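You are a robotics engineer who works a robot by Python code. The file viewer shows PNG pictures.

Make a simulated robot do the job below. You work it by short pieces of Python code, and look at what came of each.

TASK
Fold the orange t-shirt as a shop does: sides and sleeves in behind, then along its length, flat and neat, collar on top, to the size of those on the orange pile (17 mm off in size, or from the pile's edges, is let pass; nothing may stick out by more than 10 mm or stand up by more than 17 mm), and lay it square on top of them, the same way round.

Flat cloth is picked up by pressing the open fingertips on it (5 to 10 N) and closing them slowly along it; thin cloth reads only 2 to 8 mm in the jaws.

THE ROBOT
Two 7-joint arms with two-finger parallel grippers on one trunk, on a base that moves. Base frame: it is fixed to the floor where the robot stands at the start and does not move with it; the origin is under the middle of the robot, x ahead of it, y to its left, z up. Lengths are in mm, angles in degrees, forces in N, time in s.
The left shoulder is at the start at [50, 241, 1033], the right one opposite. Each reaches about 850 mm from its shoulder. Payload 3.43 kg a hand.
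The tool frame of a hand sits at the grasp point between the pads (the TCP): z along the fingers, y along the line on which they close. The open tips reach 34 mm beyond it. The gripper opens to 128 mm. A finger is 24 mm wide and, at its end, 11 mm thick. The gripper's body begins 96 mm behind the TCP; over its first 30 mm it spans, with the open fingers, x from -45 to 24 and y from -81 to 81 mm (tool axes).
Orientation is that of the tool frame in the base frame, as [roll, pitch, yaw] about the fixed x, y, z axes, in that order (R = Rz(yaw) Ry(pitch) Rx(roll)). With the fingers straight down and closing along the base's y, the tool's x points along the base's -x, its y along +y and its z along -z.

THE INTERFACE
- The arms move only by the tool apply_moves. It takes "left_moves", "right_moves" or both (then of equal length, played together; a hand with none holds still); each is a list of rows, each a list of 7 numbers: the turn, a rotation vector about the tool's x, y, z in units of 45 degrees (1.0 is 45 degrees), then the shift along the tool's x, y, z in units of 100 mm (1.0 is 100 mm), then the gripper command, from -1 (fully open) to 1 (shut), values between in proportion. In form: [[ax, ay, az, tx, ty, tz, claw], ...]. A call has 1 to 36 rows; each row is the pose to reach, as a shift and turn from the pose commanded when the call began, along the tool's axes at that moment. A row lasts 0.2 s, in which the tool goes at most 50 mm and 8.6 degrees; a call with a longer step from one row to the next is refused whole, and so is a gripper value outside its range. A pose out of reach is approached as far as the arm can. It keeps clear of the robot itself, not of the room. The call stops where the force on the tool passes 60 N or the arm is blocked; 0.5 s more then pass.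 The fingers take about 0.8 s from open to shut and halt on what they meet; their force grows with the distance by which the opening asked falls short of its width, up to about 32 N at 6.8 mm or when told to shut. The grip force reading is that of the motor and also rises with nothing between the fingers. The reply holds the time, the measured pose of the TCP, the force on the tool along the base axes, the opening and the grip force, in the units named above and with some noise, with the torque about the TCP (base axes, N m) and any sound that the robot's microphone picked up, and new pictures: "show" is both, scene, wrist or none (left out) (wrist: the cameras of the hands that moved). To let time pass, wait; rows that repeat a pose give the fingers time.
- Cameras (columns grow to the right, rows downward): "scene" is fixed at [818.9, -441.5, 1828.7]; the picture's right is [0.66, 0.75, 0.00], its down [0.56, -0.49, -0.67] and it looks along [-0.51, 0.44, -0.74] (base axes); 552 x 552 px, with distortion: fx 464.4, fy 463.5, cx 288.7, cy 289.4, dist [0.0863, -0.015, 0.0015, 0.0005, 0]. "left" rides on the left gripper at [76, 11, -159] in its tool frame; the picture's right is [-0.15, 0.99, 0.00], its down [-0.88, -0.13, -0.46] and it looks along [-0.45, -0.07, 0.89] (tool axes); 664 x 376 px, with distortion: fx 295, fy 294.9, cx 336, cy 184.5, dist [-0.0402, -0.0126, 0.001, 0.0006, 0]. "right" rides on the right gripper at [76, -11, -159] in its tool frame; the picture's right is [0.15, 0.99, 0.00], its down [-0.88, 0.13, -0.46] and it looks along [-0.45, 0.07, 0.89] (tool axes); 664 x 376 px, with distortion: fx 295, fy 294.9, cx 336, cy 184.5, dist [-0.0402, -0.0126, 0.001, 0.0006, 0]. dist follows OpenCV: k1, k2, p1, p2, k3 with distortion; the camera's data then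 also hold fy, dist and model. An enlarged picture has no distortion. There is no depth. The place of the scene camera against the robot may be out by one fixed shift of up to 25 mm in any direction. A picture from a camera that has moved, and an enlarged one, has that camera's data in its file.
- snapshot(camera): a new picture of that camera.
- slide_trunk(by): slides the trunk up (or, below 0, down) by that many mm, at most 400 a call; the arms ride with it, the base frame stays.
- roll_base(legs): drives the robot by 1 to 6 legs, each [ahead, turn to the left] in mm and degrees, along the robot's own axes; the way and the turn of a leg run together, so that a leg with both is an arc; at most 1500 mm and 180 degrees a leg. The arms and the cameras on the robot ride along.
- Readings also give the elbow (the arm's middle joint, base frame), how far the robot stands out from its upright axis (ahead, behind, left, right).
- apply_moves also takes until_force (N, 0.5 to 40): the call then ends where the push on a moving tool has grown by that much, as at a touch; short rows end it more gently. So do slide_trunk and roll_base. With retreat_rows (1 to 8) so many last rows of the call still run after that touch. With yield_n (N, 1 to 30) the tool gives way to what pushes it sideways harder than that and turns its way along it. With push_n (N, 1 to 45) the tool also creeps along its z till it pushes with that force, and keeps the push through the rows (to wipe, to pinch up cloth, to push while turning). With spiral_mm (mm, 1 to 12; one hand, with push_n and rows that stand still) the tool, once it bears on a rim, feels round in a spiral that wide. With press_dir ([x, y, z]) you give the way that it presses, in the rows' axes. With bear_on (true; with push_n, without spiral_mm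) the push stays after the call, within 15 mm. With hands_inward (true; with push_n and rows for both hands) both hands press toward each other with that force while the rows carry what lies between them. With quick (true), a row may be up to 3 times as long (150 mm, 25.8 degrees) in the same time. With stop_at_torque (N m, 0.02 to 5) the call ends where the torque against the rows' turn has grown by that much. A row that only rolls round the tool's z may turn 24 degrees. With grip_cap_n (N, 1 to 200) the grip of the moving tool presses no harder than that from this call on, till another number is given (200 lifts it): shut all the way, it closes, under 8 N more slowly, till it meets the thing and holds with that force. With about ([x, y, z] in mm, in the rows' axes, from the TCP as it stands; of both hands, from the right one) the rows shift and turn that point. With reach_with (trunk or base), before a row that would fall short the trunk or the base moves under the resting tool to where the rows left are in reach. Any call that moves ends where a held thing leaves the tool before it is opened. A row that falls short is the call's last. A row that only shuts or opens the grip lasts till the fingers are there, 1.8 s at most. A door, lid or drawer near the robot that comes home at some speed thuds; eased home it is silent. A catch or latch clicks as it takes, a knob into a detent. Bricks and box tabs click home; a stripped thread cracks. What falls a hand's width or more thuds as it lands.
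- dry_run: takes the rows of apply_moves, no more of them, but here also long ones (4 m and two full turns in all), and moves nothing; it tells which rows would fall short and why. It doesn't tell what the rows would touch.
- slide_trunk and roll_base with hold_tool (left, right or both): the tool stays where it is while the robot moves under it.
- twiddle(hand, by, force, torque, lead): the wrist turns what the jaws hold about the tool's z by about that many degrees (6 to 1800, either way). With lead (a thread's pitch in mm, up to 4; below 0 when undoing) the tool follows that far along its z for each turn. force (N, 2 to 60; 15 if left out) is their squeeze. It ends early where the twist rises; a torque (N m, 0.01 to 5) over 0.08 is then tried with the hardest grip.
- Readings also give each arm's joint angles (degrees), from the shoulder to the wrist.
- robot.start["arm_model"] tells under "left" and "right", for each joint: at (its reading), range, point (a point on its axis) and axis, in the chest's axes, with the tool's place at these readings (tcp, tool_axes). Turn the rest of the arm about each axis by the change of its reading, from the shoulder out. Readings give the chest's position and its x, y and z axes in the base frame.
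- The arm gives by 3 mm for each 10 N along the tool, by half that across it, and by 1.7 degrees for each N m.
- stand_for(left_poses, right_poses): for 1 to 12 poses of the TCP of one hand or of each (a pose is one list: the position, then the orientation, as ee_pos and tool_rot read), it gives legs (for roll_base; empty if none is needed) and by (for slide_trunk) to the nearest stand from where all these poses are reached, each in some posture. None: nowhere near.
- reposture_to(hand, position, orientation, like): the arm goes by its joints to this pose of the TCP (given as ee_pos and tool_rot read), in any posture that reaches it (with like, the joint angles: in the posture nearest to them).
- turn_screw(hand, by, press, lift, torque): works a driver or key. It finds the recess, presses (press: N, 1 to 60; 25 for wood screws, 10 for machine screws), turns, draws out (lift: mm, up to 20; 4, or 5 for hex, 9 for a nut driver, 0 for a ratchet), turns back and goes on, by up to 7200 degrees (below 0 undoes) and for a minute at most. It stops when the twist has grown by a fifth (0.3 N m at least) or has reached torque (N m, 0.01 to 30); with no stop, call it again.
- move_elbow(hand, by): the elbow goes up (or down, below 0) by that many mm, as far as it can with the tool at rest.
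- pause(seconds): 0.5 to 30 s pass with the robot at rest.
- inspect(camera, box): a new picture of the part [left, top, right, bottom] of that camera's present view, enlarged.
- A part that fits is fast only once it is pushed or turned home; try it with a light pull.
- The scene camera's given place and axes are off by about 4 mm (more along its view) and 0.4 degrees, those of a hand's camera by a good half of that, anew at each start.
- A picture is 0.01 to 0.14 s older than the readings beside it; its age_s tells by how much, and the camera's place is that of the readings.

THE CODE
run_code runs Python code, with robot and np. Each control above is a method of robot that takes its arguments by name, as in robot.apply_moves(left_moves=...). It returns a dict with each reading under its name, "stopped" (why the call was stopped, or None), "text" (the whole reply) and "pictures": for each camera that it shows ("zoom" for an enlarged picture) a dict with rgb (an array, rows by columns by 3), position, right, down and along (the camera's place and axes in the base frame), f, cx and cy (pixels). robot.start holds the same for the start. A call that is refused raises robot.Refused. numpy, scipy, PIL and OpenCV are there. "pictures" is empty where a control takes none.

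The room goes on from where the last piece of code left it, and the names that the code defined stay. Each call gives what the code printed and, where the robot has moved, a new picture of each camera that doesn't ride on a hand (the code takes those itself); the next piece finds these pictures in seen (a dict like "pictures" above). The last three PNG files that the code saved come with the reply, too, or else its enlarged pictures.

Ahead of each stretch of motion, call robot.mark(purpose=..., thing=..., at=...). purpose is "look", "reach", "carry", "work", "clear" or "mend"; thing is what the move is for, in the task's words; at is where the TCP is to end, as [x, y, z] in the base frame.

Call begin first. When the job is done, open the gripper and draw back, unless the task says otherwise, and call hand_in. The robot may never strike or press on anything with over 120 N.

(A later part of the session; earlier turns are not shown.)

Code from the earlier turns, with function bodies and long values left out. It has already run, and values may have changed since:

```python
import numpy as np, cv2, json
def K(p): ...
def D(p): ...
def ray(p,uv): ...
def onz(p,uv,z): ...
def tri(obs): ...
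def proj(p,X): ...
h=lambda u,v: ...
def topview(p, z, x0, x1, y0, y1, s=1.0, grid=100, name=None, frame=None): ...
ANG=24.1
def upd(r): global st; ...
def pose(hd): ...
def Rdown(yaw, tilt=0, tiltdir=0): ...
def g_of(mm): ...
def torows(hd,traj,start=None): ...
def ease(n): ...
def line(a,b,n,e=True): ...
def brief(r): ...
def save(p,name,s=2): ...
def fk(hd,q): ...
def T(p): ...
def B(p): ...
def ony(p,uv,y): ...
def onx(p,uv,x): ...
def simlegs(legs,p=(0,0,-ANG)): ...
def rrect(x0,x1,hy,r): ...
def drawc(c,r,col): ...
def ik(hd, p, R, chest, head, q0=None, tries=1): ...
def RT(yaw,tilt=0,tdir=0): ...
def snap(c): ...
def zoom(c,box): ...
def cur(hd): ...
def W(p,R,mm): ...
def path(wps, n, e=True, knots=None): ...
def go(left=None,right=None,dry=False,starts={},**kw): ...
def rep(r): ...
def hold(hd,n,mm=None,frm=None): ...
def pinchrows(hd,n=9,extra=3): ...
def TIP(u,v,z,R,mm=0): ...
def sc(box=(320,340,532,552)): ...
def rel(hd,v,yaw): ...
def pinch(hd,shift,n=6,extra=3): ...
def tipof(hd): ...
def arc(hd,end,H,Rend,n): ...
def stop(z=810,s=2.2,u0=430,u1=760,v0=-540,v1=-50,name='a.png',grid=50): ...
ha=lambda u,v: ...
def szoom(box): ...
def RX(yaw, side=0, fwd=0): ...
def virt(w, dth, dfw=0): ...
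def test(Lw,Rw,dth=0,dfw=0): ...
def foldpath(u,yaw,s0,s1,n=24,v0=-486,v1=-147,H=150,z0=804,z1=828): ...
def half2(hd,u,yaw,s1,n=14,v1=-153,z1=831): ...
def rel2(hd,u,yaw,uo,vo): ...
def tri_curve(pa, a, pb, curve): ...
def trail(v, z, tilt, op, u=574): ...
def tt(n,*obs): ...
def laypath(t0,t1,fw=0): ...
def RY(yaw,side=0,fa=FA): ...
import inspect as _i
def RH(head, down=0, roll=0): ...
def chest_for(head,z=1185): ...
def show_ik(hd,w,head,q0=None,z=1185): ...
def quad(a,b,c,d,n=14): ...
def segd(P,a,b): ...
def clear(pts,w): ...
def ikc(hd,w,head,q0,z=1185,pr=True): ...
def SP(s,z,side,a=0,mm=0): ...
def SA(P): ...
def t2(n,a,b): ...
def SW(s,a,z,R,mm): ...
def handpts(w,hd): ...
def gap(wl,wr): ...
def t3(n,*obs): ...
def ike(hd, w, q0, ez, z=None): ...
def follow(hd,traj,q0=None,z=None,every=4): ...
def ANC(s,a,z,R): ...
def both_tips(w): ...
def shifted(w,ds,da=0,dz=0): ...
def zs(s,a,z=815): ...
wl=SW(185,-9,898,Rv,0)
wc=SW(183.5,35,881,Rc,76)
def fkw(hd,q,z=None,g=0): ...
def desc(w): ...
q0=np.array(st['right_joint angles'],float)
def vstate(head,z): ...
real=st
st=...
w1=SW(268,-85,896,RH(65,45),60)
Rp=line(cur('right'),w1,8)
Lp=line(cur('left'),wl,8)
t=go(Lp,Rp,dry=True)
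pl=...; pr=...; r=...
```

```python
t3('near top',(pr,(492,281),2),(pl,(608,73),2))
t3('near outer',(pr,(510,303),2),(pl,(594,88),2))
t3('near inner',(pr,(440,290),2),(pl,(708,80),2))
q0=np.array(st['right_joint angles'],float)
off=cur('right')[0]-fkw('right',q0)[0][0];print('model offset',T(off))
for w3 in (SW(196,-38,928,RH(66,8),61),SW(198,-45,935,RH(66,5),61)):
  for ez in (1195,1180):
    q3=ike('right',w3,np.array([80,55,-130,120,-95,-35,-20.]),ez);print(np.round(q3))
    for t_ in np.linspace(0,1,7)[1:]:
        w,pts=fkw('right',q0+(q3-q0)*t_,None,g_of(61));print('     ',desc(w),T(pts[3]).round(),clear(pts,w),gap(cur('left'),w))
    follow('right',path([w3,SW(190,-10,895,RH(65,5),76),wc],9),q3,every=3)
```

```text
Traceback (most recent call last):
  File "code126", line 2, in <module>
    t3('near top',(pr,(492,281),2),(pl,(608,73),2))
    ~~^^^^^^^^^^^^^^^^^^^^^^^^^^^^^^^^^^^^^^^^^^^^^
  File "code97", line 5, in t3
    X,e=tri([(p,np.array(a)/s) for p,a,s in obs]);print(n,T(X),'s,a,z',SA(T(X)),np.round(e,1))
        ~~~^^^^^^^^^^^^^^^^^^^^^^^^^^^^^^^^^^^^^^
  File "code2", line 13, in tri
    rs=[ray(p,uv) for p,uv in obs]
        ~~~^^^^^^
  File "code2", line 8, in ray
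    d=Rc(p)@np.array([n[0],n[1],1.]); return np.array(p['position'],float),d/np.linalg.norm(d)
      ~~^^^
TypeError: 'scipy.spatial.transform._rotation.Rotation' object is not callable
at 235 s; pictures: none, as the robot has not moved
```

```python
Rcl=RH(64,1.5)
def Rc(p): return np.array([p['right'],p['down'],p['along']],float).T
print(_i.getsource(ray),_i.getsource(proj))
t3('near top',(pr,(492,281),2),(pl,(608,73),2))
t3('near outer',(pr,(510,303),2),(pl,(594,88),2))
t3('near inner',(pr,(440,290),2),(pl,(708,80),2))
q0=np.array(st['right_joint angles'],float)
off=cur('right')[0]-fkw('right',q0)[0][0];print('model offset',T(off))
for w3 in (SW(196,-38,928,RH(66,8),61),SW(198,-45,935,RH(66,5),61)):
  for ez in (1195,1180):
    q3=ike('right',w3,np.array([80,55,-130,120,-95,-35,-20.]),ez);print(np.round(q3))
    for t_ in np.linspace(0,1,7)[1:]:
        w,pts=fkw('right',q0+(q3-q0)*t_,None,g_of(61));print('     ',desc(w),T(pts[3]).round(),clear(pts,w),gap(cur('left'),w))
    follow('right',path([w3,SW(190,-10,895,RH(65,5),76),wc],9),q3,every=3)
```

```text
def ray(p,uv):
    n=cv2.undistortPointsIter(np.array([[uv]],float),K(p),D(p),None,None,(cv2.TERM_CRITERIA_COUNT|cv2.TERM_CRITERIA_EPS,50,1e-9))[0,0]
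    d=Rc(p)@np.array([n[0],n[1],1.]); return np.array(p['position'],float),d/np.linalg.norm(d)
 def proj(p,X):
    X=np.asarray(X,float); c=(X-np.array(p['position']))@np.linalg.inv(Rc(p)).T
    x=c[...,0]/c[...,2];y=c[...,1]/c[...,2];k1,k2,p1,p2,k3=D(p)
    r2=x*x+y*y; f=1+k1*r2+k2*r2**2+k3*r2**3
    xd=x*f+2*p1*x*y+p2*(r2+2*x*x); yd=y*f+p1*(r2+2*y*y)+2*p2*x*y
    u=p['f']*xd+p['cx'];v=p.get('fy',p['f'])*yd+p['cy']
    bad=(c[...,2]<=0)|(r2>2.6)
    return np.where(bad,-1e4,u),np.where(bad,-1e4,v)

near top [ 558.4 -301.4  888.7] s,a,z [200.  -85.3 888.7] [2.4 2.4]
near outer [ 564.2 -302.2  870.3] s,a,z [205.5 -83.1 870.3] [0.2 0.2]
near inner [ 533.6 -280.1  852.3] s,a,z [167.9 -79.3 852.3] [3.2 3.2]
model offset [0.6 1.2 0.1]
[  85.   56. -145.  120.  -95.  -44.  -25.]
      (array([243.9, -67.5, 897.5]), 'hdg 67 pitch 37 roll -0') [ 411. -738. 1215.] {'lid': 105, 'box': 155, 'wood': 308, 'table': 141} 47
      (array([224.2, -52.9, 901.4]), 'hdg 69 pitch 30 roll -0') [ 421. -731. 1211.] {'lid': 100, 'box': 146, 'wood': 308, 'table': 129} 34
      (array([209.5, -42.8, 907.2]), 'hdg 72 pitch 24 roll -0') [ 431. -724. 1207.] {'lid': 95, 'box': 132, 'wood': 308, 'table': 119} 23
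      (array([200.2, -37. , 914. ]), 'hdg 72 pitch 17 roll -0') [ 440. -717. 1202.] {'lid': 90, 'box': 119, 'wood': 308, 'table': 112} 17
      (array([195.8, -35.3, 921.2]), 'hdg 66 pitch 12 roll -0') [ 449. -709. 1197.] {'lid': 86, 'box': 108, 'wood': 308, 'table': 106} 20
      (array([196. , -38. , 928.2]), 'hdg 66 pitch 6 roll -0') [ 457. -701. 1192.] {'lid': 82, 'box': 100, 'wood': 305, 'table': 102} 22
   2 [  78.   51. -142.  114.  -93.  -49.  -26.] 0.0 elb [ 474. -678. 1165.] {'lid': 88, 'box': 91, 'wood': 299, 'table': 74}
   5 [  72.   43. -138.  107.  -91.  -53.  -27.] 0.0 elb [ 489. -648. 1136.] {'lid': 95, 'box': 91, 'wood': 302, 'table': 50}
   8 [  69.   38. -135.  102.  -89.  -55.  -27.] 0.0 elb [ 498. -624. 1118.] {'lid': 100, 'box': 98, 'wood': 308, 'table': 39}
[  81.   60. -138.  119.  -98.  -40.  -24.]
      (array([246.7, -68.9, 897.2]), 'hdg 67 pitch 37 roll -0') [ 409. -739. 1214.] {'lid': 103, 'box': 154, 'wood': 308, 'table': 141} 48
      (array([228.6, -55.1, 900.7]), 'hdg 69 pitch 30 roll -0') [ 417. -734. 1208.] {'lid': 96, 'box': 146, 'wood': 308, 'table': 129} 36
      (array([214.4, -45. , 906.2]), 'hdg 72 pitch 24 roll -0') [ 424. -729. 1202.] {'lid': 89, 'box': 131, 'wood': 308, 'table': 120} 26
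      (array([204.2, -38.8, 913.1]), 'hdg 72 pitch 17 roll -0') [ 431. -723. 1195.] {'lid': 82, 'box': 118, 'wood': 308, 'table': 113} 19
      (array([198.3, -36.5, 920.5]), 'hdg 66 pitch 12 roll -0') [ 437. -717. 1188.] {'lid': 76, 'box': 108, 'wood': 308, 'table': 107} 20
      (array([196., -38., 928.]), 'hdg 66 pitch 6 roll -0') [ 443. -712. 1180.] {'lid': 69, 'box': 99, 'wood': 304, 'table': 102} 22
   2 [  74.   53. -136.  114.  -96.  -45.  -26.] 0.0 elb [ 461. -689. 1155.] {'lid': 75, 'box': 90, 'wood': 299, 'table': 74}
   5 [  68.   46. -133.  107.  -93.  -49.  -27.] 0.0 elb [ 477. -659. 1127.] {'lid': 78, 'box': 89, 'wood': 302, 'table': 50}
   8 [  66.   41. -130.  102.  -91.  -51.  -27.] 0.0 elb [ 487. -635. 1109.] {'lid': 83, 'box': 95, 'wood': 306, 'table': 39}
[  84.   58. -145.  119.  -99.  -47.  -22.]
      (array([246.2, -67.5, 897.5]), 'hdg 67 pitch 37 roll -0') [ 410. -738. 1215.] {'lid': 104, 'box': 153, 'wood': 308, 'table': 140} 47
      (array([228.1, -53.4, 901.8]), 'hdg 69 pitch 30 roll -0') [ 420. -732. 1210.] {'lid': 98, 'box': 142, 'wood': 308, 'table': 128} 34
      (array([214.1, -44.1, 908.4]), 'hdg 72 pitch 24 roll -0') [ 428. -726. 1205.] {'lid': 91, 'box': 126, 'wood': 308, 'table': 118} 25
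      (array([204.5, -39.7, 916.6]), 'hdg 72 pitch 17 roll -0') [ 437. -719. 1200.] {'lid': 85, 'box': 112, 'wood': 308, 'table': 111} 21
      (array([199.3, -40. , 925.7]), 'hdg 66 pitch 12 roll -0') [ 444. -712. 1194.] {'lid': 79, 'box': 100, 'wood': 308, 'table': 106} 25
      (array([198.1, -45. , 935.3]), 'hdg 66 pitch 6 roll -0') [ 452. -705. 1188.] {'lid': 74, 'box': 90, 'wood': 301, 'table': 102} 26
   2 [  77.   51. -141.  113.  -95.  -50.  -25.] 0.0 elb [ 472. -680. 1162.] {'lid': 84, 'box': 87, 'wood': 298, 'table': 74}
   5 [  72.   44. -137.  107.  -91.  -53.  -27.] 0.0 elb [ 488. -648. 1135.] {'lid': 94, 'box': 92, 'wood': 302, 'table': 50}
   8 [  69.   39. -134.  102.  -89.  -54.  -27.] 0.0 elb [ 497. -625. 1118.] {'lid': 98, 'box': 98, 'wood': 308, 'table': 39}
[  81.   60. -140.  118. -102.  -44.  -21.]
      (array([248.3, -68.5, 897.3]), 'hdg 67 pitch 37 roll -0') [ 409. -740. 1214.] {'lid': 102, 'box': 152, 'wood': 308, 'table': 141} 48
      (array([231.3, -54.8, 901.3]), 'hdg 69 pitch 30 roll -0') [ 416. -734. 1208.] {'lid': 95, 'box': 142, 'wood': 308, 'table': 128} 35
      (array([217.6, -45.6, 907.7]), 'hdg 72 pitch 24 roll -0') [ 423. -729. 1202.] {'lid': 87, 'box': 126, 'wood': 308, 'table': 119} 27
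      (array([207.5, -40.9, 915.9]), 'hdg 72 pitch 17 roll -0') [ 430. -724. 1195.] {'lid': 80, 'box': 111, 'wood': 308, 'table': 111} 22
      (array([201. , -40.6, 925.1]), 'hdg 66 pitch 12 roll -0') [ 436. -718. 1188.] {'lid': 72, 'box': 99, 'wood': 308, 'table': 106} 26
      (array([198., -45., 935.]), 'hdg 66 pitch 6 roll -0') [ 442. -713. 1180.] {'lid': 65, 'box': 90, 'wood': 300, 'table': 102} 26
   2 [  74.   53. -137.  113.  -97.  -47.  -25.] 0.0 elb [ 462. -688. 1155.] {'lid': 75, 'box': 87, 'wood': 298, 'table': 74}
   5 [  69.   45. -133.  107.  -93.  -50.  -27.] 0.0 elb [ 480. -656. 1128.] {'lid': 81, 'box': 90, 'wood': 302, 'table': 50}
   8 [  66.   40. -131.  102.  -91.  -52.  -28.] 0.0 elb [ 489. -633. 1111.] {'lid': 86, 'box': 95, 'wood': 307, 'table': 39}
at 235 s; pictures: none, as the robot has not moved
```

```python
def lowf(w):
    p,R,g=w;op=(1-g)*64
    c=[SA(T(p+R.apply([-12,sg*(op/2+5),34]))) for sg in(-1,1)];return min(c,key=lambda x:x[0])
for w3 in (SW(210,-55,955,RH(66,6),61),SW(215,-50,950,RH(66,8),61)):
    q3=ike('right',w3,np.array([80,55,-130,120,-95,-35,-20.]),1200);print(np.round(q3))
    for t_ in np.linspace(0,1,9)[1:]:
        w,pts=fkw('right',q0+(q3-q0)*t_,None,g_of(61));print('     ',lowf(w),clear(pts,w),gap(cur('left'),w))
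    Rp=path([w3,SW(194,-28,922,RH(65,6),78),SW(189,-5,895,RH(65,4),78),wc],12)
    follow('right',Rp,q3,every=3);print([gap(cur('left'),w) for w in Rp])
```

```text
[  88.   64. -143.  121. -105.  -40.  -17.]
      [221.3 -86.3 890.3] {'lid': 105, 'box': 154, 'wood': 308, 'table': 148} 55
      [210.3 -76.4 894.4] {'lid': 99, 'box': 151, 'wood': 308, 'table': 140} 45
      [200.4 -68.6 899.9] {'lid': 94, 'box': 144, 'wood': 308, 'table': 135} 36
      [192.1 -62.6 906.7] {'lid': 88, 'box': 133, 'wood': 308, 'table': 130} 33
      [185.3 -58.8 914.6] {'lid': 82, 'box': 122, 'wood': 308, 'table': 127} 34
      [180.2 -57.2 923.4] {'lid': 77, 'box': 113, 'wood': 308, 'table': 125} 32
      [176.7 -57.5 933. ] {'lid': 71, 'box': 104, 'wood': 308, 'table': 125} 33
      [174.8 -59.9 943.1] {'lid': 65, 'box': 96, 'wood': 308, 'table': 124} 39
   2 [  81.   59. -140.  119.  -98.  -43.  -24.] 0.0 elb [ 445. -710. 1181.] {'lid': 70, 'box': 97, 'wood': 303, 'table': 104}
   5 [  74.   51. -137.  113.  -95.  -47.  -26.] 0.0 elb [ 468. -681. 1153.] {'lid': 80, 'box': 91, 'wood': 299, 'table': 73}
   8 [  69.   45. -134.  106.  -93.  -51.  -27.] 0.0 elb [ 482. -653. 1127.] {'lid': 83, 'box': 90, 'wood': 303, 'table': 49}
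   11 [  67.   40. -131.  102.  -91.  -52.  -28.] 0.0 elb [ 490. -632. 1112.] {'lid': 88, 'box': 96, 'wood': 307, 'table': 39}
[34, 26, 20, 21, 20, 21, 28, 26, 27, 31, 37, 41]
[  87.   64. -141.  121. -104.  -37.  -16.]
      [222.2 -86.5 890.3] {'lid': 105, 'box': 154, 'wood': 308, 'table': 148} 54
      [212.  -76.7 894.1] {'lid': 100, 'box': 151, 'wood': 308, 'table': 141} 45
      [203.1 -68.6 899.2] {'lid': 95, 'box': 146, 'wood': 308, 'table': 136} 37
      [195.5 -62.3 905.4] {'lid': 90, 'box': 135, 'wood': 308, 'table': 131} 32
      [189.3 -57.8 912.5] {'lid': 85, 'box': 125, 'wood': 308, 'table': 128} 32
      [184.6 -55.1 920.5] {'lid': 80, 'box': 116, 'wood': 308, 'table': 126} 31
      [181.5 -54.3 929.1] {'lid': 74, 'box': 107, 'wood': 308, 'table': 125} 30
      [179.9 -55.4 938.1] {'lid': 69, 'box': 99, 'wood': 308, 'table': 124} 33
   2 [  81.   60. -138.  119.  -98.  -41.  -24.] 0.0 elb [ 442. -712. 1180.] {'lid': 69, 'box': 99, 'wood': 305, 'table': 105}
   5 [  73.   52. -136.  113.  -95.  -46.  -26.] 0.0 elb [ 464. -684. 1151.] {'lid': 77, 'box': 91, 'wood': 299, 'table': 73}
   8 [  68.   45. -133.  106.  -93.  -50.  -27.] 0.0 elb [ 479. -655. 1125.] {'lid': 79, 'box': 89, 'wood': 303, 'table': 49}
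   11 [  66.   41. -130.  102.  -91.  -51.  -27.] 0.0 elb [ 488. -634. 1110.] {'lid': 84, 'box': 95, 'wood': 306, 'table': 39}
[29, 24, 19, 21, 20, 21, 28, 26, 26, 31, 37, 41]
at 235 s; pictures: none, as the robot has not moved
```

```python
w3=SW(210,-55,955,RH(66,6),61)
q3=ike('right',w3,np.array([80,55,-130,120,-95,-35,-20.]),1200)
robot.mark(purpose='reach',thing='orange t-shirt',at=list(map(float,wc[0])))
r=upd(robot.reposture_to(hand='right',position=list(map(float,w3[0])),orientation=list(map(float,w3[1].as_euler('xyz',degrees=True))),like=list(map(float,q3))));rep(r)
pr=snap('right');save(pr,'r.png',2);pl=snap('left');save(pl,'l.png',2)
print(desc(cur('right')))
```

```text
stopped None t 237.3 chest z 1222.1
left [ 584.  -227.8  933.2] [-179.9, -0.1, -92.9] F [0.2 1.2 1.4] open 2.2 32.3 elb [ 485.   56. 1193.] [ 85.   6. -94.  88. -95.  86. -42.]
right [ 568.5 -311.3  958.8] [-179.0, -84.0, 89.3] F [-1.4 -0.9 -4.9] open 61.0 0.0 elb [ 418. -733. 1195.] [  85.   66. -140.  121. -107.  -38.  -15.]
(array([210.1, -55.2, 955.2]), 'hdg 66 pitch 6 roll -0')
at 237 s; pictures: scene, r.png, l.png
```

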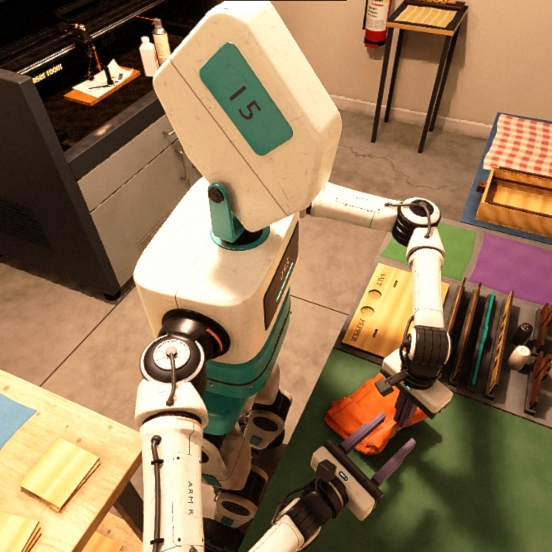

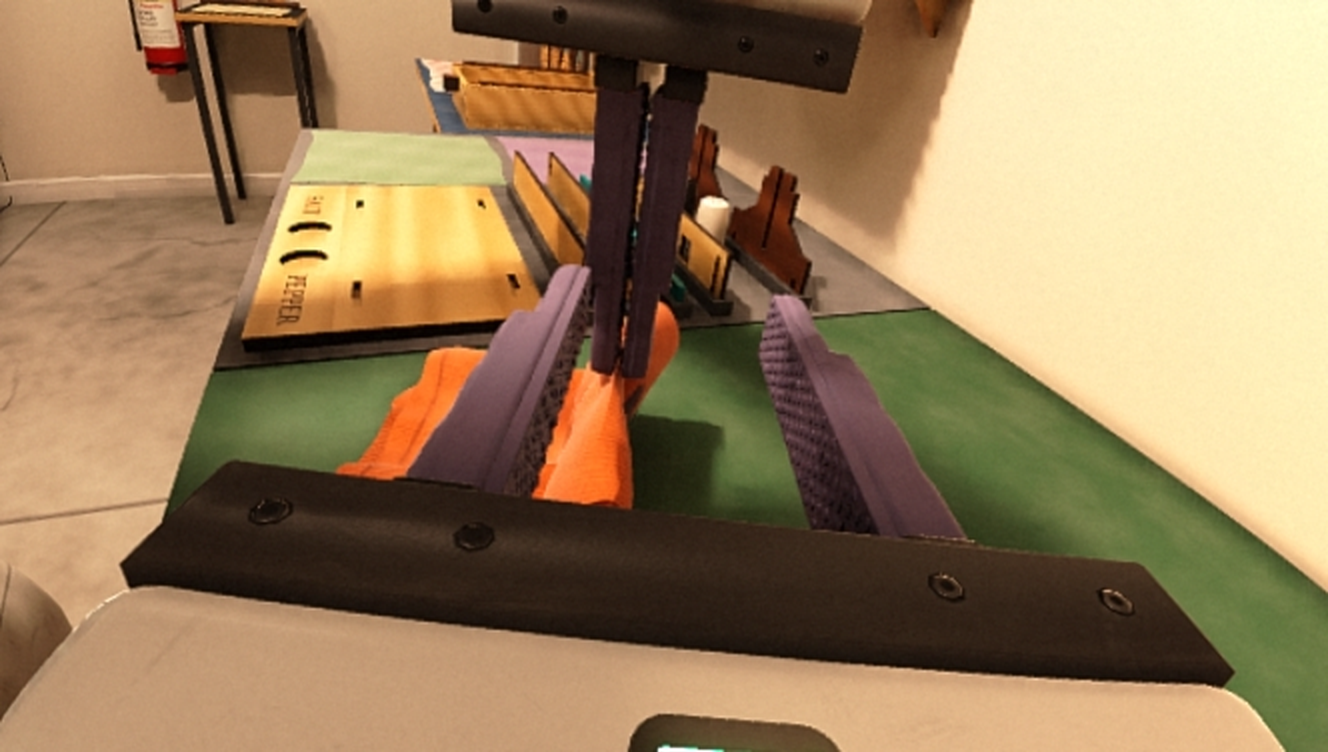

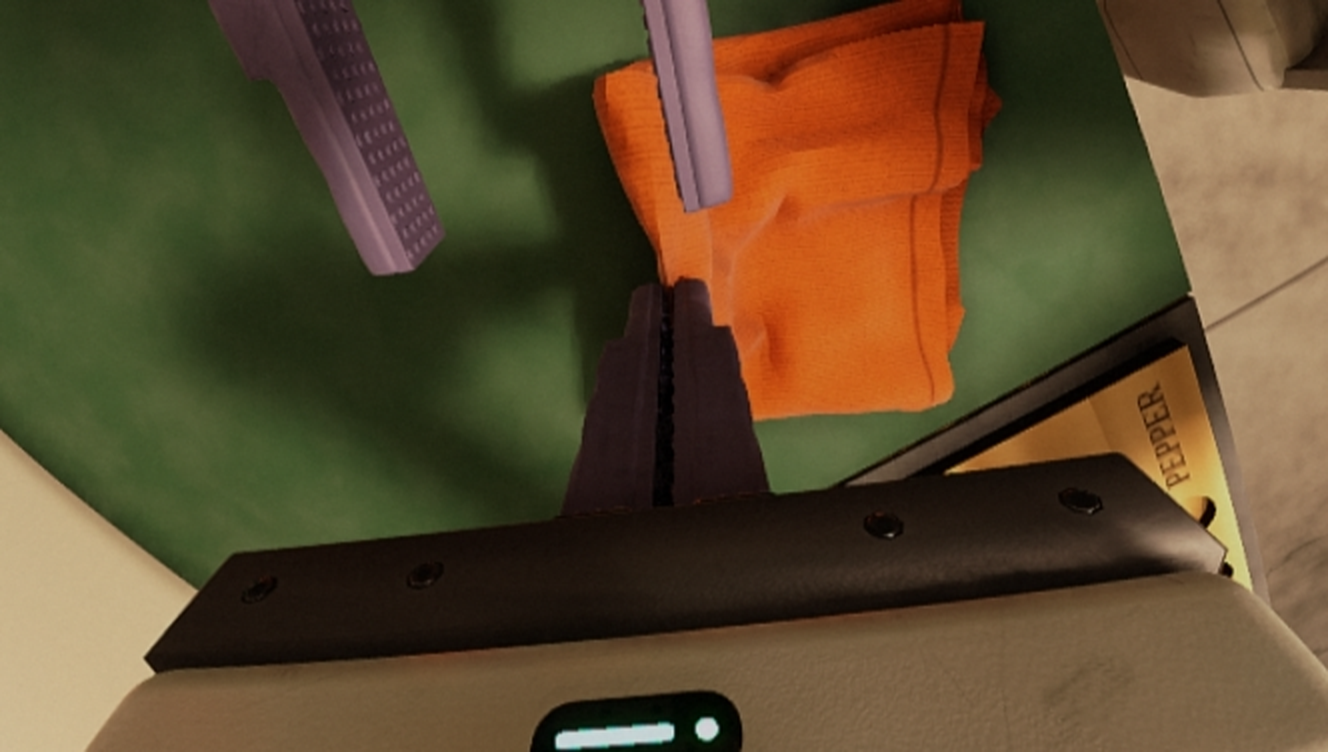

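```python
Rcl=RH(64,1.0);wc=SW(183,35,879,Rcl,78)
Rp=path([cur('right'),SW(193,-36,922,RH(65,5),78),SW(188,-8,893,RH(65,3),78),wc],12)
follow('right',Rp,every=3);print([gap(cur('left'),w) for w in Rp])
t=go(None,Rp,dry=True)
if 'every row' in t:
    r=go(None,Rp)
    pr=snap('right');save(pr,'r.png',2);pl=snap('left');save(pl,'l.png',2)
    Z=szoom([315,370,455,500]);save(Z,'c.png',1.5)
    print(desc(cur('right')))
```

```text
2 [  78.   61. -137.  119. -101.  -42.  -22.] 0.0 elb [ 436. -716. 1174.] {'lid': 59, 'box': 92, 'wood': 298, 'table': 102}
   5 [  71.   53. -134.  112.  -98.  -47.  -25.] 0.0 elb [ 459. -688. 1144.] {'lid': 68, 'box': 85, 'wood': 294, 'table': 68}
   8 [  66.   46. -131.  105.  -95.  -50.  -26.] 0.0 elb [ 475. -658. 1118.] {'lid': 71, 'box': 85, 'wood': 301, 'table': 46}
   11 [  64.   41. -128.  101.  -93.  -51.  -27.] 0.0 elb [ 484. -636. 1104.] {'lid': 78, 'box': 92, 'wood': 305, 'table': 34}
[35, 29, 26, 27, 23, 22, 28, 27, 27, 32, 38, 43]
every row is in reach
stopped None t 240.1 chest z 1222.2
left [ 584.  -227.7  933.2] [-179.9, -0.1, -92.8] F [-0.4  1.4  2.2] open 2.2 31.5 elb [ 485.   56. 1193.] [ 85.   6. -94.  88. -95.  86. -42.]
right [ 589.3 -219.   878.9] [160.6, -88.9, 107.5] F [-2.9 -0.3 -3.2] open 76.9 0.1 elb [ 464. -651. 1087.] [  57.   44. -118.  101.  -98.  -45.  -26.]
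(array([183.2,  35.4, 878.3]), 'hdg 66 pitch 0 roll 0')
at 240 s; pictures: scene, r.png, l.png, c.png
```

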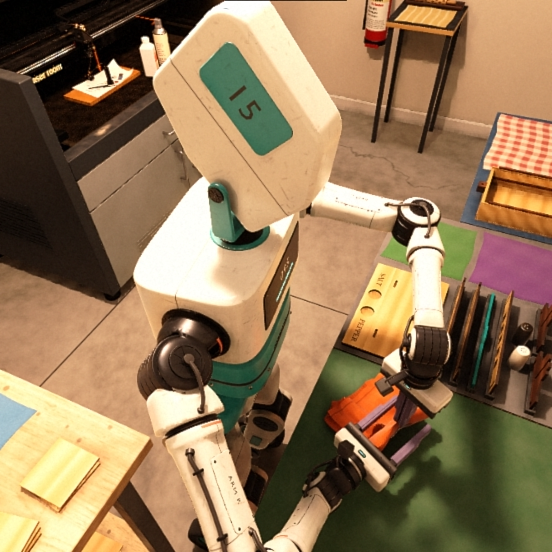

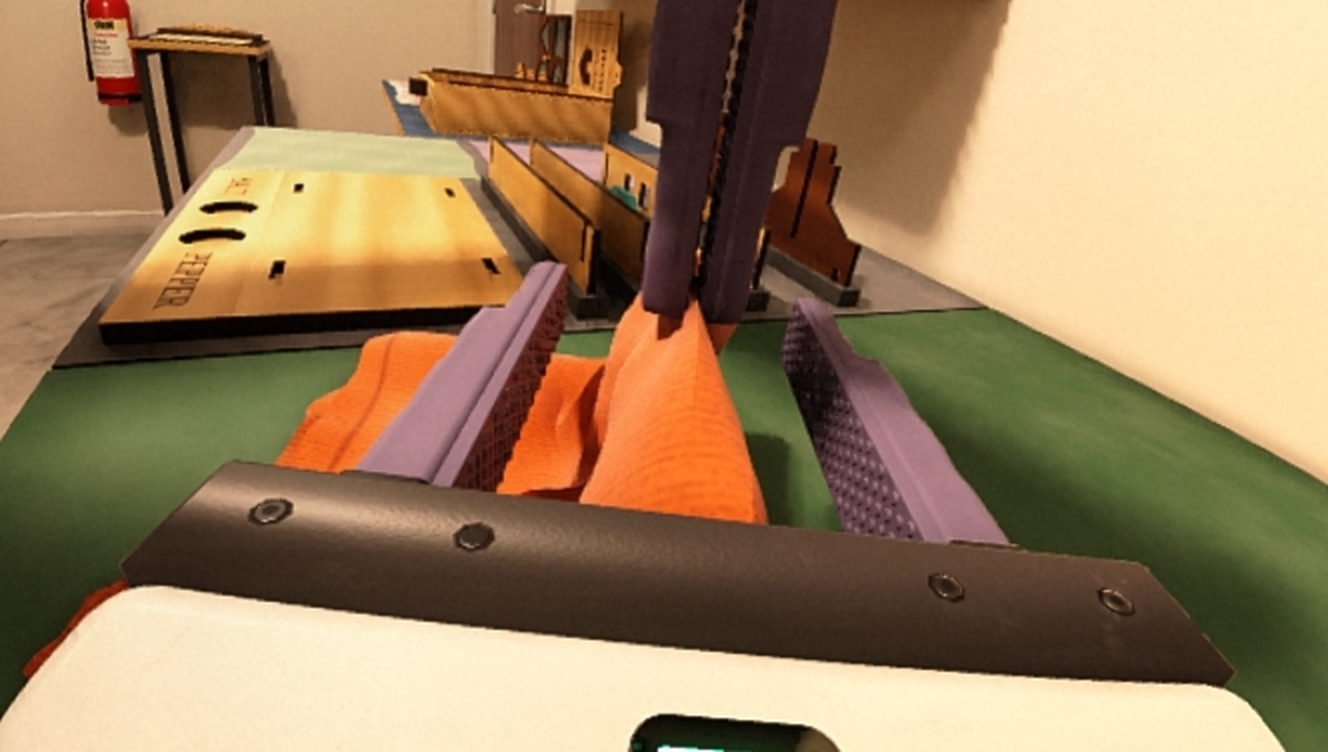

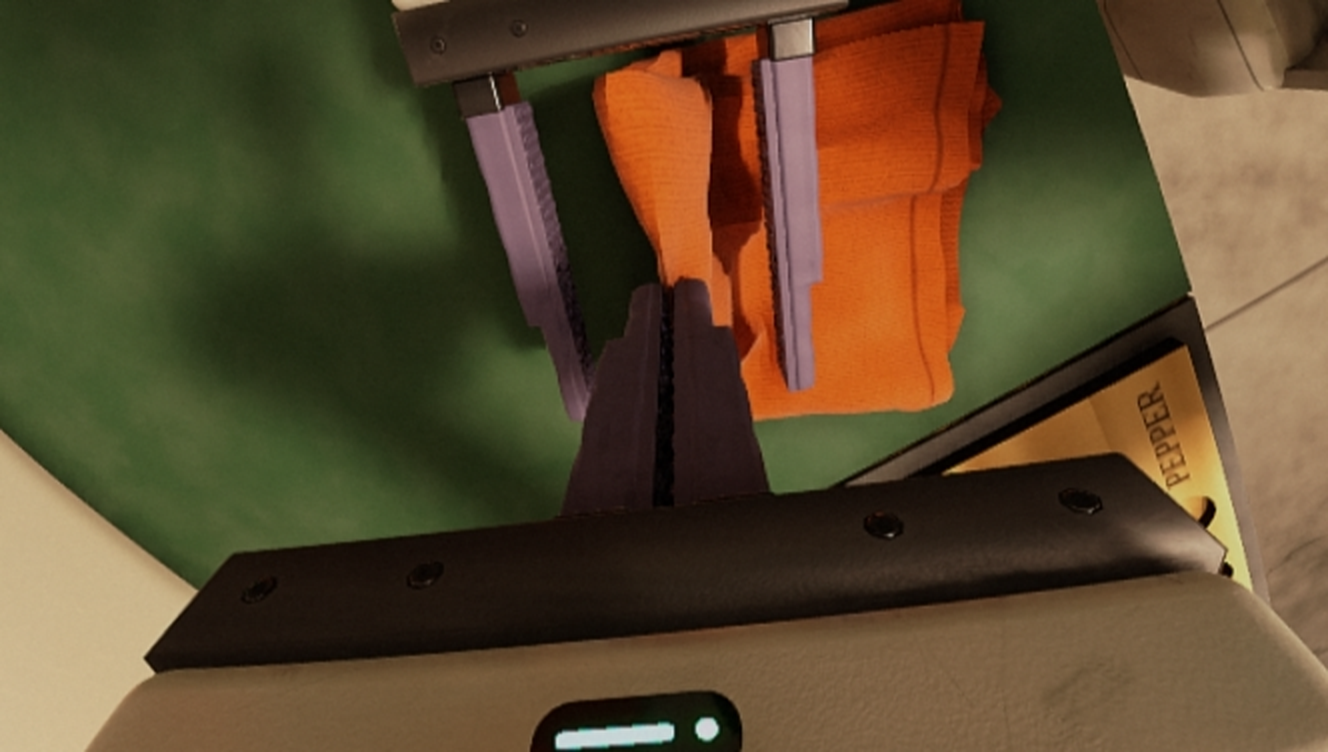

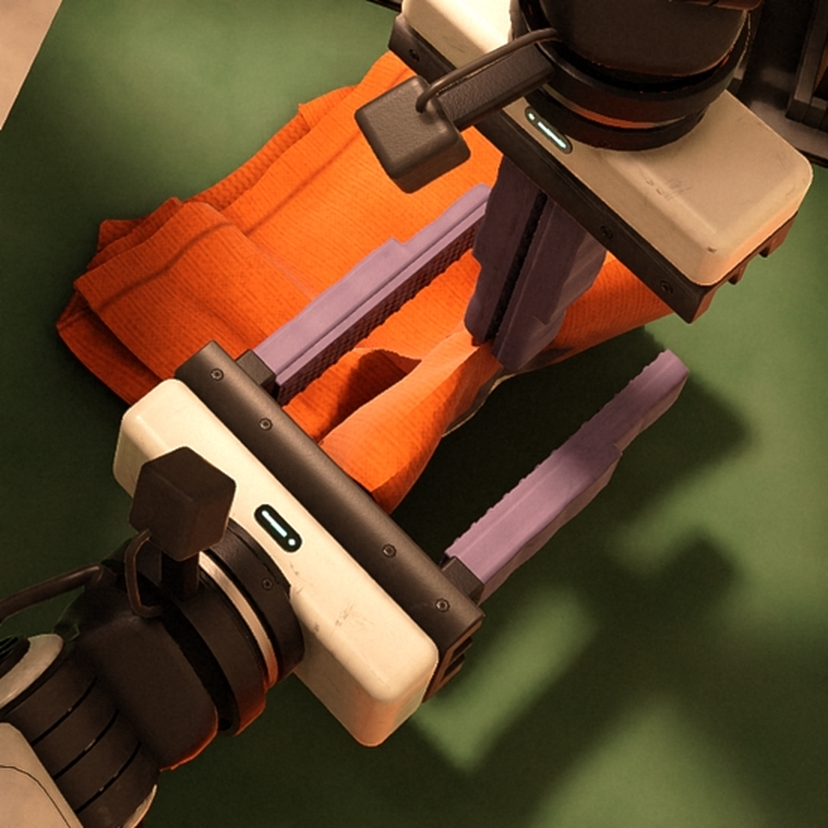

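```python
p,R,g=cur('right')
Rp=[(p,R,g+(1-g)*(i+1)/8) for i in range(8)]+[(p,R,1.0)]*2
robot.mark(purpose='reach',thing='orange t-shirt',at=list(map(float,p)))
r=go(None,Rp)
pr=snap('right');save(pr,'r.png',2);pl=snap('left');save(pl,'l.png',2)
Z=szoom([315,370,455,500]);save(Z,'c.png',1.5)
```

```text
stopped None t 242.9 chest z 1222.2
left [ 584.1 -227.8  933.2] [-179.8, -0.1, -92.8] F [-0.1  1.2  2.8] open 2.2 32.3 elb [ 485.   56. 1193.] [ 85.   6. -93.  88. -95.  86. -42.]
right [ 589.1 -219.   879.5] [158.7, -88.9, 109.4] F [-3.  -0.5 -3.9] open 8.2 25.0 elb [ 464. -651. 1087.] [  57.   44. -118.  102.  -98.  -45.  -27.]
at 243 s; pictures: scene, r.png, l.png, c.png
```

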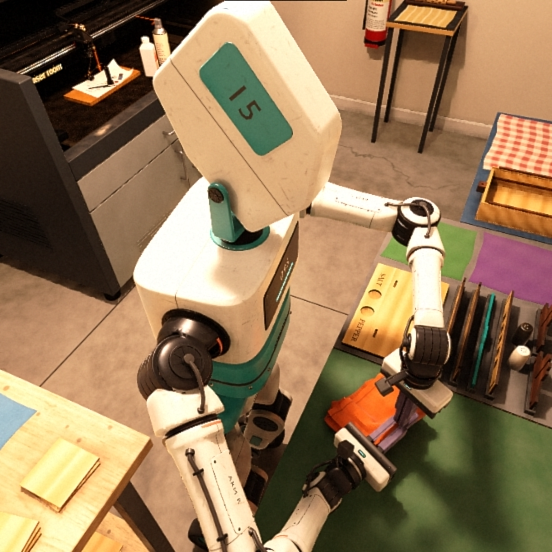

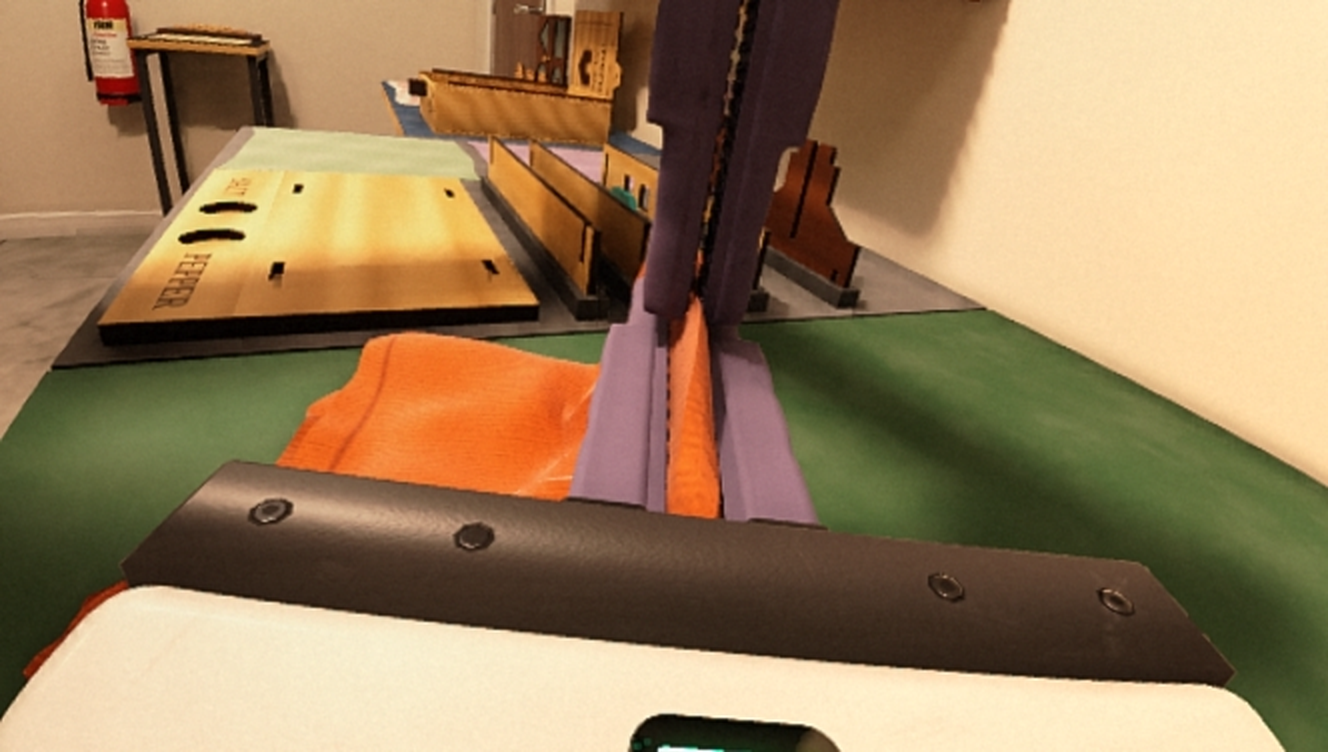

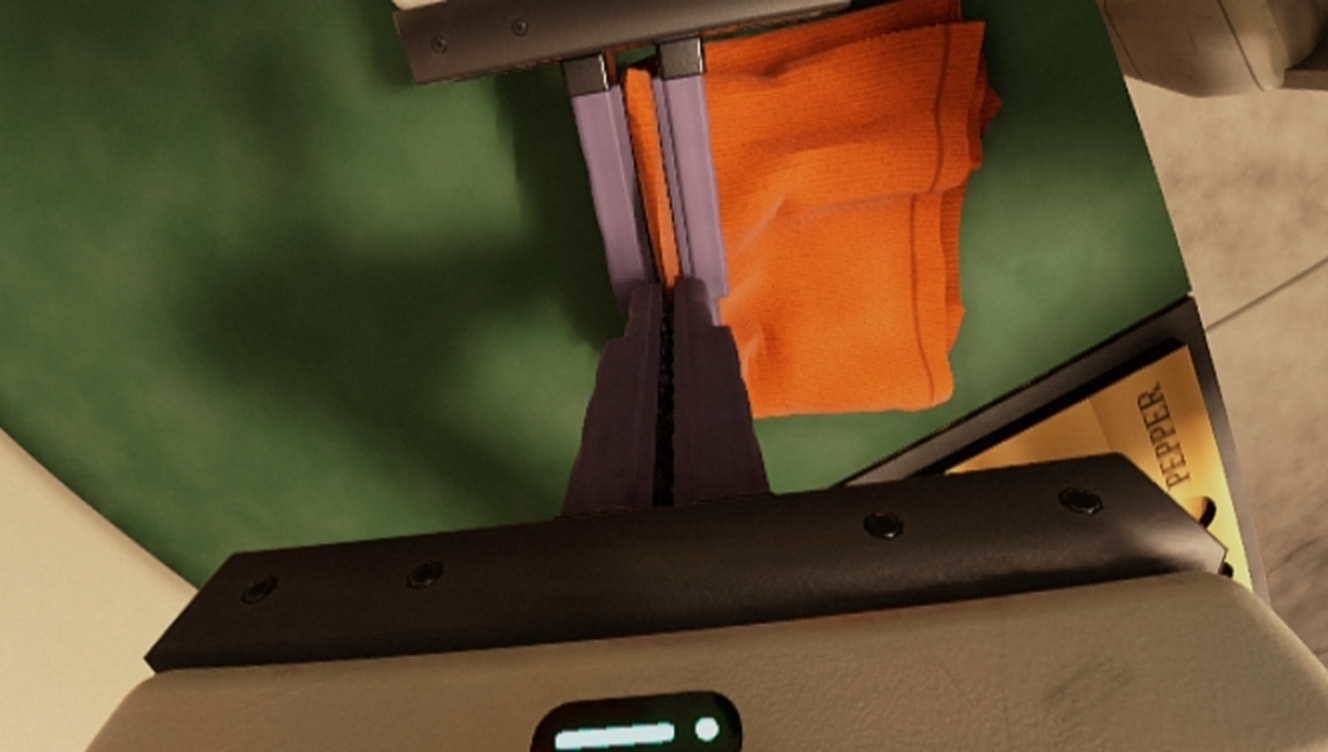

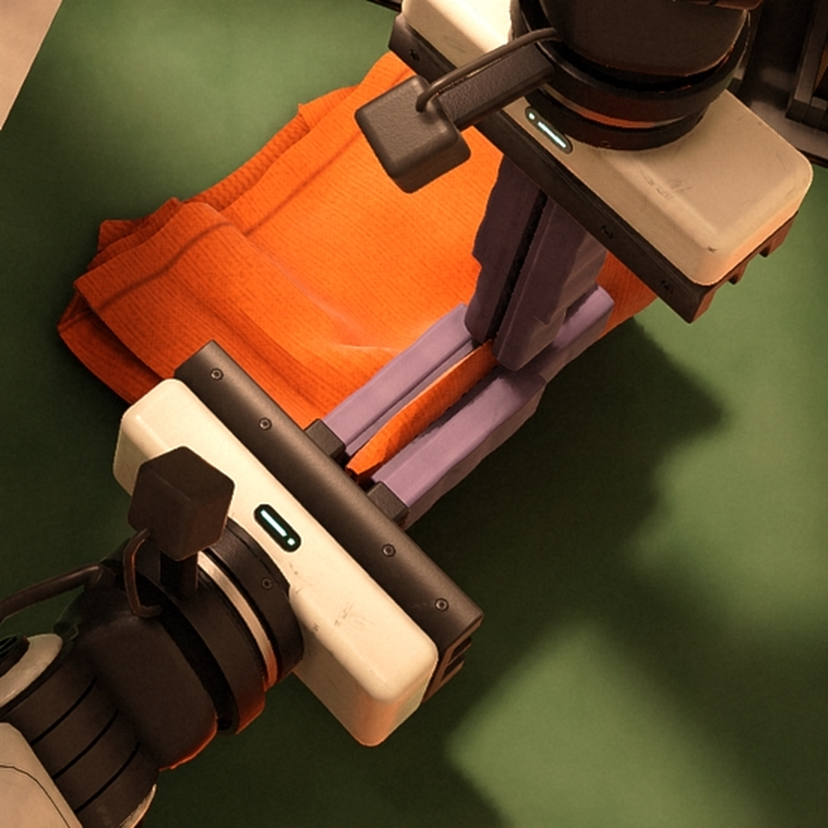

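```python
up=TIP(690,-225,1085,RH(52,1))
Rl=path([cur('right'),SW(183,45,960,RH(63,1),0),up],14)
q=follow('right',Rl,every=2)
carry=[up,TIP(830,-430,1092,RH(28,1)),TIP(893,-680,1092,RH(8,1)),TIP(899,-835,1085,RH(0,1))]
print('carry');q=follow('right',path(carry,24),q,every=3)
lay=[carry[-1],TIP(899,-835,1030,RH(0,1)),TIP(899,-790,985,RH(0,1)),TIP(899,-720,930,RH(0,4)),TIP(899,-620,878,RH(0,12))]
print('lay');q=follow('right',path(lay,20),q,every=2)
go(None,[w for w in Rl[3::4]]+[up]+carry[1:]+lay[1:],dry=True);
```

```text
1 [  59.   47. -117.  107.  -94.  -41.  -30.] 0.0 elb [ 462. -661. 1099.] {'lid': 50, 'box': 101, 'wood': 302, 'table': 63}
   3 [  62.   49. -115.  114.  -88.  -38.  -36.] 0.0 elb [ 461. -671. 1115.] {'lid': 55, 'box': 123, 'wood': 305, 'table': 101}
   5 [  66.   52. -113.  120.  -78.  -36.  -44.] 0.0 elb [ 459. -682. 1131.] {'lid': 61, 'box': 147, 'wood': 307, 'table': 138}
   7 [  70.   55. -112.  125.  -67.  -36.  -50.] 0.0 elb [ 458. -690. 1150.] {'lid': 73, 'box': 171, 'wood': 308, 'table': 174}
   9 [  75.   57. -111.  127.  -59.  -34.  -53.] 0.0 elb [ 455. -699. 1169.] {'lid': 85, 'box': 192, 'wood': 308, 'table': 205}
   11 [  79.   59. -110.  127.  -54.  -33.  -54.] 0.0 elb [ 451. -706. 1183.] {'lid': 95, 'box': 206, 'wood': 308, 'table': 227}
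   13 [  82.   60. -110.  127.  -51.  -31.  -54.] 0.0 elb [ 447. -710. 1191.] {'lid': 100, 'box': 213, 'wood': 308, 'table': 240}
carry
   2 [  82.   64. -109.  124.  -52.  -30.  -51.] 0.0 elb [ 432. -722. 1195.] {'lid': 97, 'box': 204, 'wood': 308, 'table': 242}
   5 [  83.   68. -107.  119.  -53.  -28.  -48.] 0.0 elb [ 413. -736. 1199.] {'lid': 96, 'box': 189, 'wood': 308, 'table': 245}
   8 [  83.   72. -106.  113.  -53.  -27.  -45.] 0.0 elb [ 394. -748. 1203.] {'lid': 98, 'box': 178, 'wood': 308, 'table': 247}
   11 [  83.   76. -105.  106.  -57.  -25.  -38.] 0.0 elb [ 375. -757. 1205.] {'lid': 99, 'box': 174, 'wood': 308, 'table': 247}
   14 [  82.   80. -104.   97.  -65.  -23.  -27.] 0.0 elb [ 358. -764. 1207.] {'lid': 94, 'box': 173, 'wood': 308, 'table': 247}
   17 [  81.   81. -103.   86.  -75.  -21.  -14.] 0.0 elb [ 350. -767. 1208.] {'lid': 89, 'box': 173, 'wood': 308, 'table': 247}
   20 [  82.   81. -105.   74.  -94.  -22.    8.] 0.0 elb [ 352. -767. 1207.] {'lid': 85, 'box': 170, 'wood': 308, 'table': 244}
   23 [  82.   79. -109.   62. -106.  -25.   25.] 0.0 elb [ 361. -763. 1206.] {'lid': 81, 'box': 166, 'wood': 308, 'table': 240}
lay
   1 [  79.   77. -109.   60. -102.  -29.   23.] 0.0 elb [ 371. -758. 1198.] {'lid': 71, 'box': 141, 'wood': 308, 'table': 215}
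   3 [  74.   74. -110.   56.  -99.  -34.   23.] 0.0 elb [ 383. -751. 1186.] {'lid': 60, 'box': 111, 'wood': 308, 'table': 185}
   5 [  69.   72. -109.   57.  -92.  -36.   15.] 0.0 elb [ 390. -746. 1175.] {'lid': 52, 'box': 83, 'wood': 308, 'table': 157}
   7 [  66.   70. -108.   61.  -83.  -38.    5.] 0.0 elb [ 395. -742. 1166.] {'lid': 47, 'box': 58, 'wood': 308, 'table': 132}
   9 [  64.   68. -107.   64.  -76.  -39.   -3.] 0.0 elb [ 401. -736. 1157.] {'lid': 46, 'box': 39, 'wood': 307, 'table': 111}
   11 [  63.   66. -107.   67.  -70.  -39.  -10.] 0.0 elb [ 408. -730. 1150.] {'lid': 46, 'box': 24, 'wood': 307, 'table': 93}
   13 [  62.   64. -107.   70.  -63.  -39.  -18.] 0.0 elb [ 414. -725. 1145.] {'lid': 45, 'box': 18, 'wood': 307, 'table': 80}
   15 [  62.   62. -107.   73.  -57.  -39.  -25.] 0.0 elb [ 421. -719. 1142.] {'lid': 44, 'box': 17, 'wood': 306, 'table': 71}
   17 [  63.   60. -107.   75.  -51.  -39.  -30.] 0.0 elb [ 428. -713. 1139.] {'lid': 45, 'box': 19, 'wood': 307, 'table': 65}
   19 [  63.   59. -107.   76.  -47.  -39.  -34.] 0.0 elb [ 432. -709. 1138.] {'lid': 46, 'box': 22, 'wood': 307, 'table': 62}
every row is in reach
at 243 s; pictures: scene
```

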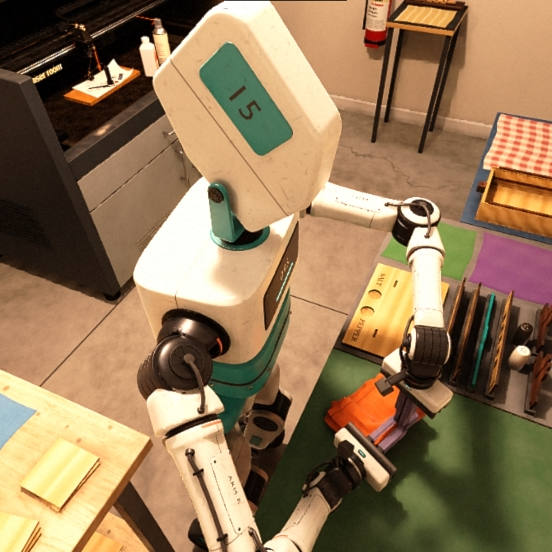

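```python
Lv=W((540,-25,1050),RT(15,48,-72),110)
p,R,g=cur('left')
Lp=[(p,R,g_of(12)),(p,R,g_of(24)),(p+np.array([0,0,2.]),R,g_of(28))]
Lp+=path([Lp[-1],SW(180,10,945,RT(60,3,-90),40),SW(130,90,990,RT(40,22,-80),80),Lv],15)
print([gap(a,cur('right')) for a in Lp], max(np.degrees((a[1].inv()*b[1]).magnitude()) for a,b in zip(Lp,Lp[1:])))
t=go(Lp,None,dry=True)
if 'every row' in t:
    robot.mark(purpose='clear',thing='orange t-shirt',at=list(map(float,Lv[0])))
    r=go(Lp,None)
    Rl=path([cur('right'),SW(180,35,950,Rcl,0),SW(190,40,1048,RH(62,1),0)],16)
    print(min(gap(cur('left'),b) for b in Rl))
    t=go(None,Rl,dry=True)
    if 'every row' in t:
        robot.mark(purpose='carry',thing='orange t-shirt',at=list(map(float,Rl[-1][0])))
        r=go(None,Rl)
    pr=snap('right');save(pr,'r.png',2);pl=snap('left');save(pl,'l.png',2)
    Z=szoom([315,350,475,500]);save(Z,'c.png',1.5)
```

```text
[8, 8, 11, 27, 46, 60, 70, 82, 94, 106, 119, 133, 148, 163, 176, 188, 198, 203] 6.6282620557090866
every row is in reach
stopped None t 247.5 chest z 1222.2
left [ 539.9  -24.7 1050.3] [-132.2, 2.6, -139.9] F [ 2.1  2.2 -0.4] open 110.2 0.0 elb [ 235.  307. 1189.] [  66.   74.  -66.  121.  -64.   56. -136.]
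right [ 589.1 -219.   879.7] [157.7, -88.9, 110.4] F [-2.3 -0.5 -4. ] open 8.2 24.9 elb [ 464. -651. 1087.] [  57.   44. -118.  102.  -98.  -45.  -27.]
101
every row is in reach
stopped None t 251.1 chest z 1222.6
left [ 540.2  -25.  1050.2] [-132.4, 2.4, -139.9] F [2.9 2.1 0. ] open 110.2 0.1 elb [ 236.  306. 1189.] [  66.   74.  -66.  121.  -64.   56. -136.]
right [ 597.1 -218.7 1048.6] [-165.0, -88.8, 71.1] F [-2.7  0.2 -8.5] open 8.2 24.7 elb [ 450. -703. 1166.] [  74.   58. -111.  129.  -66.  -30.  -49.]
at 252 s; pictures: scene, r.png, l.png, c.png
```

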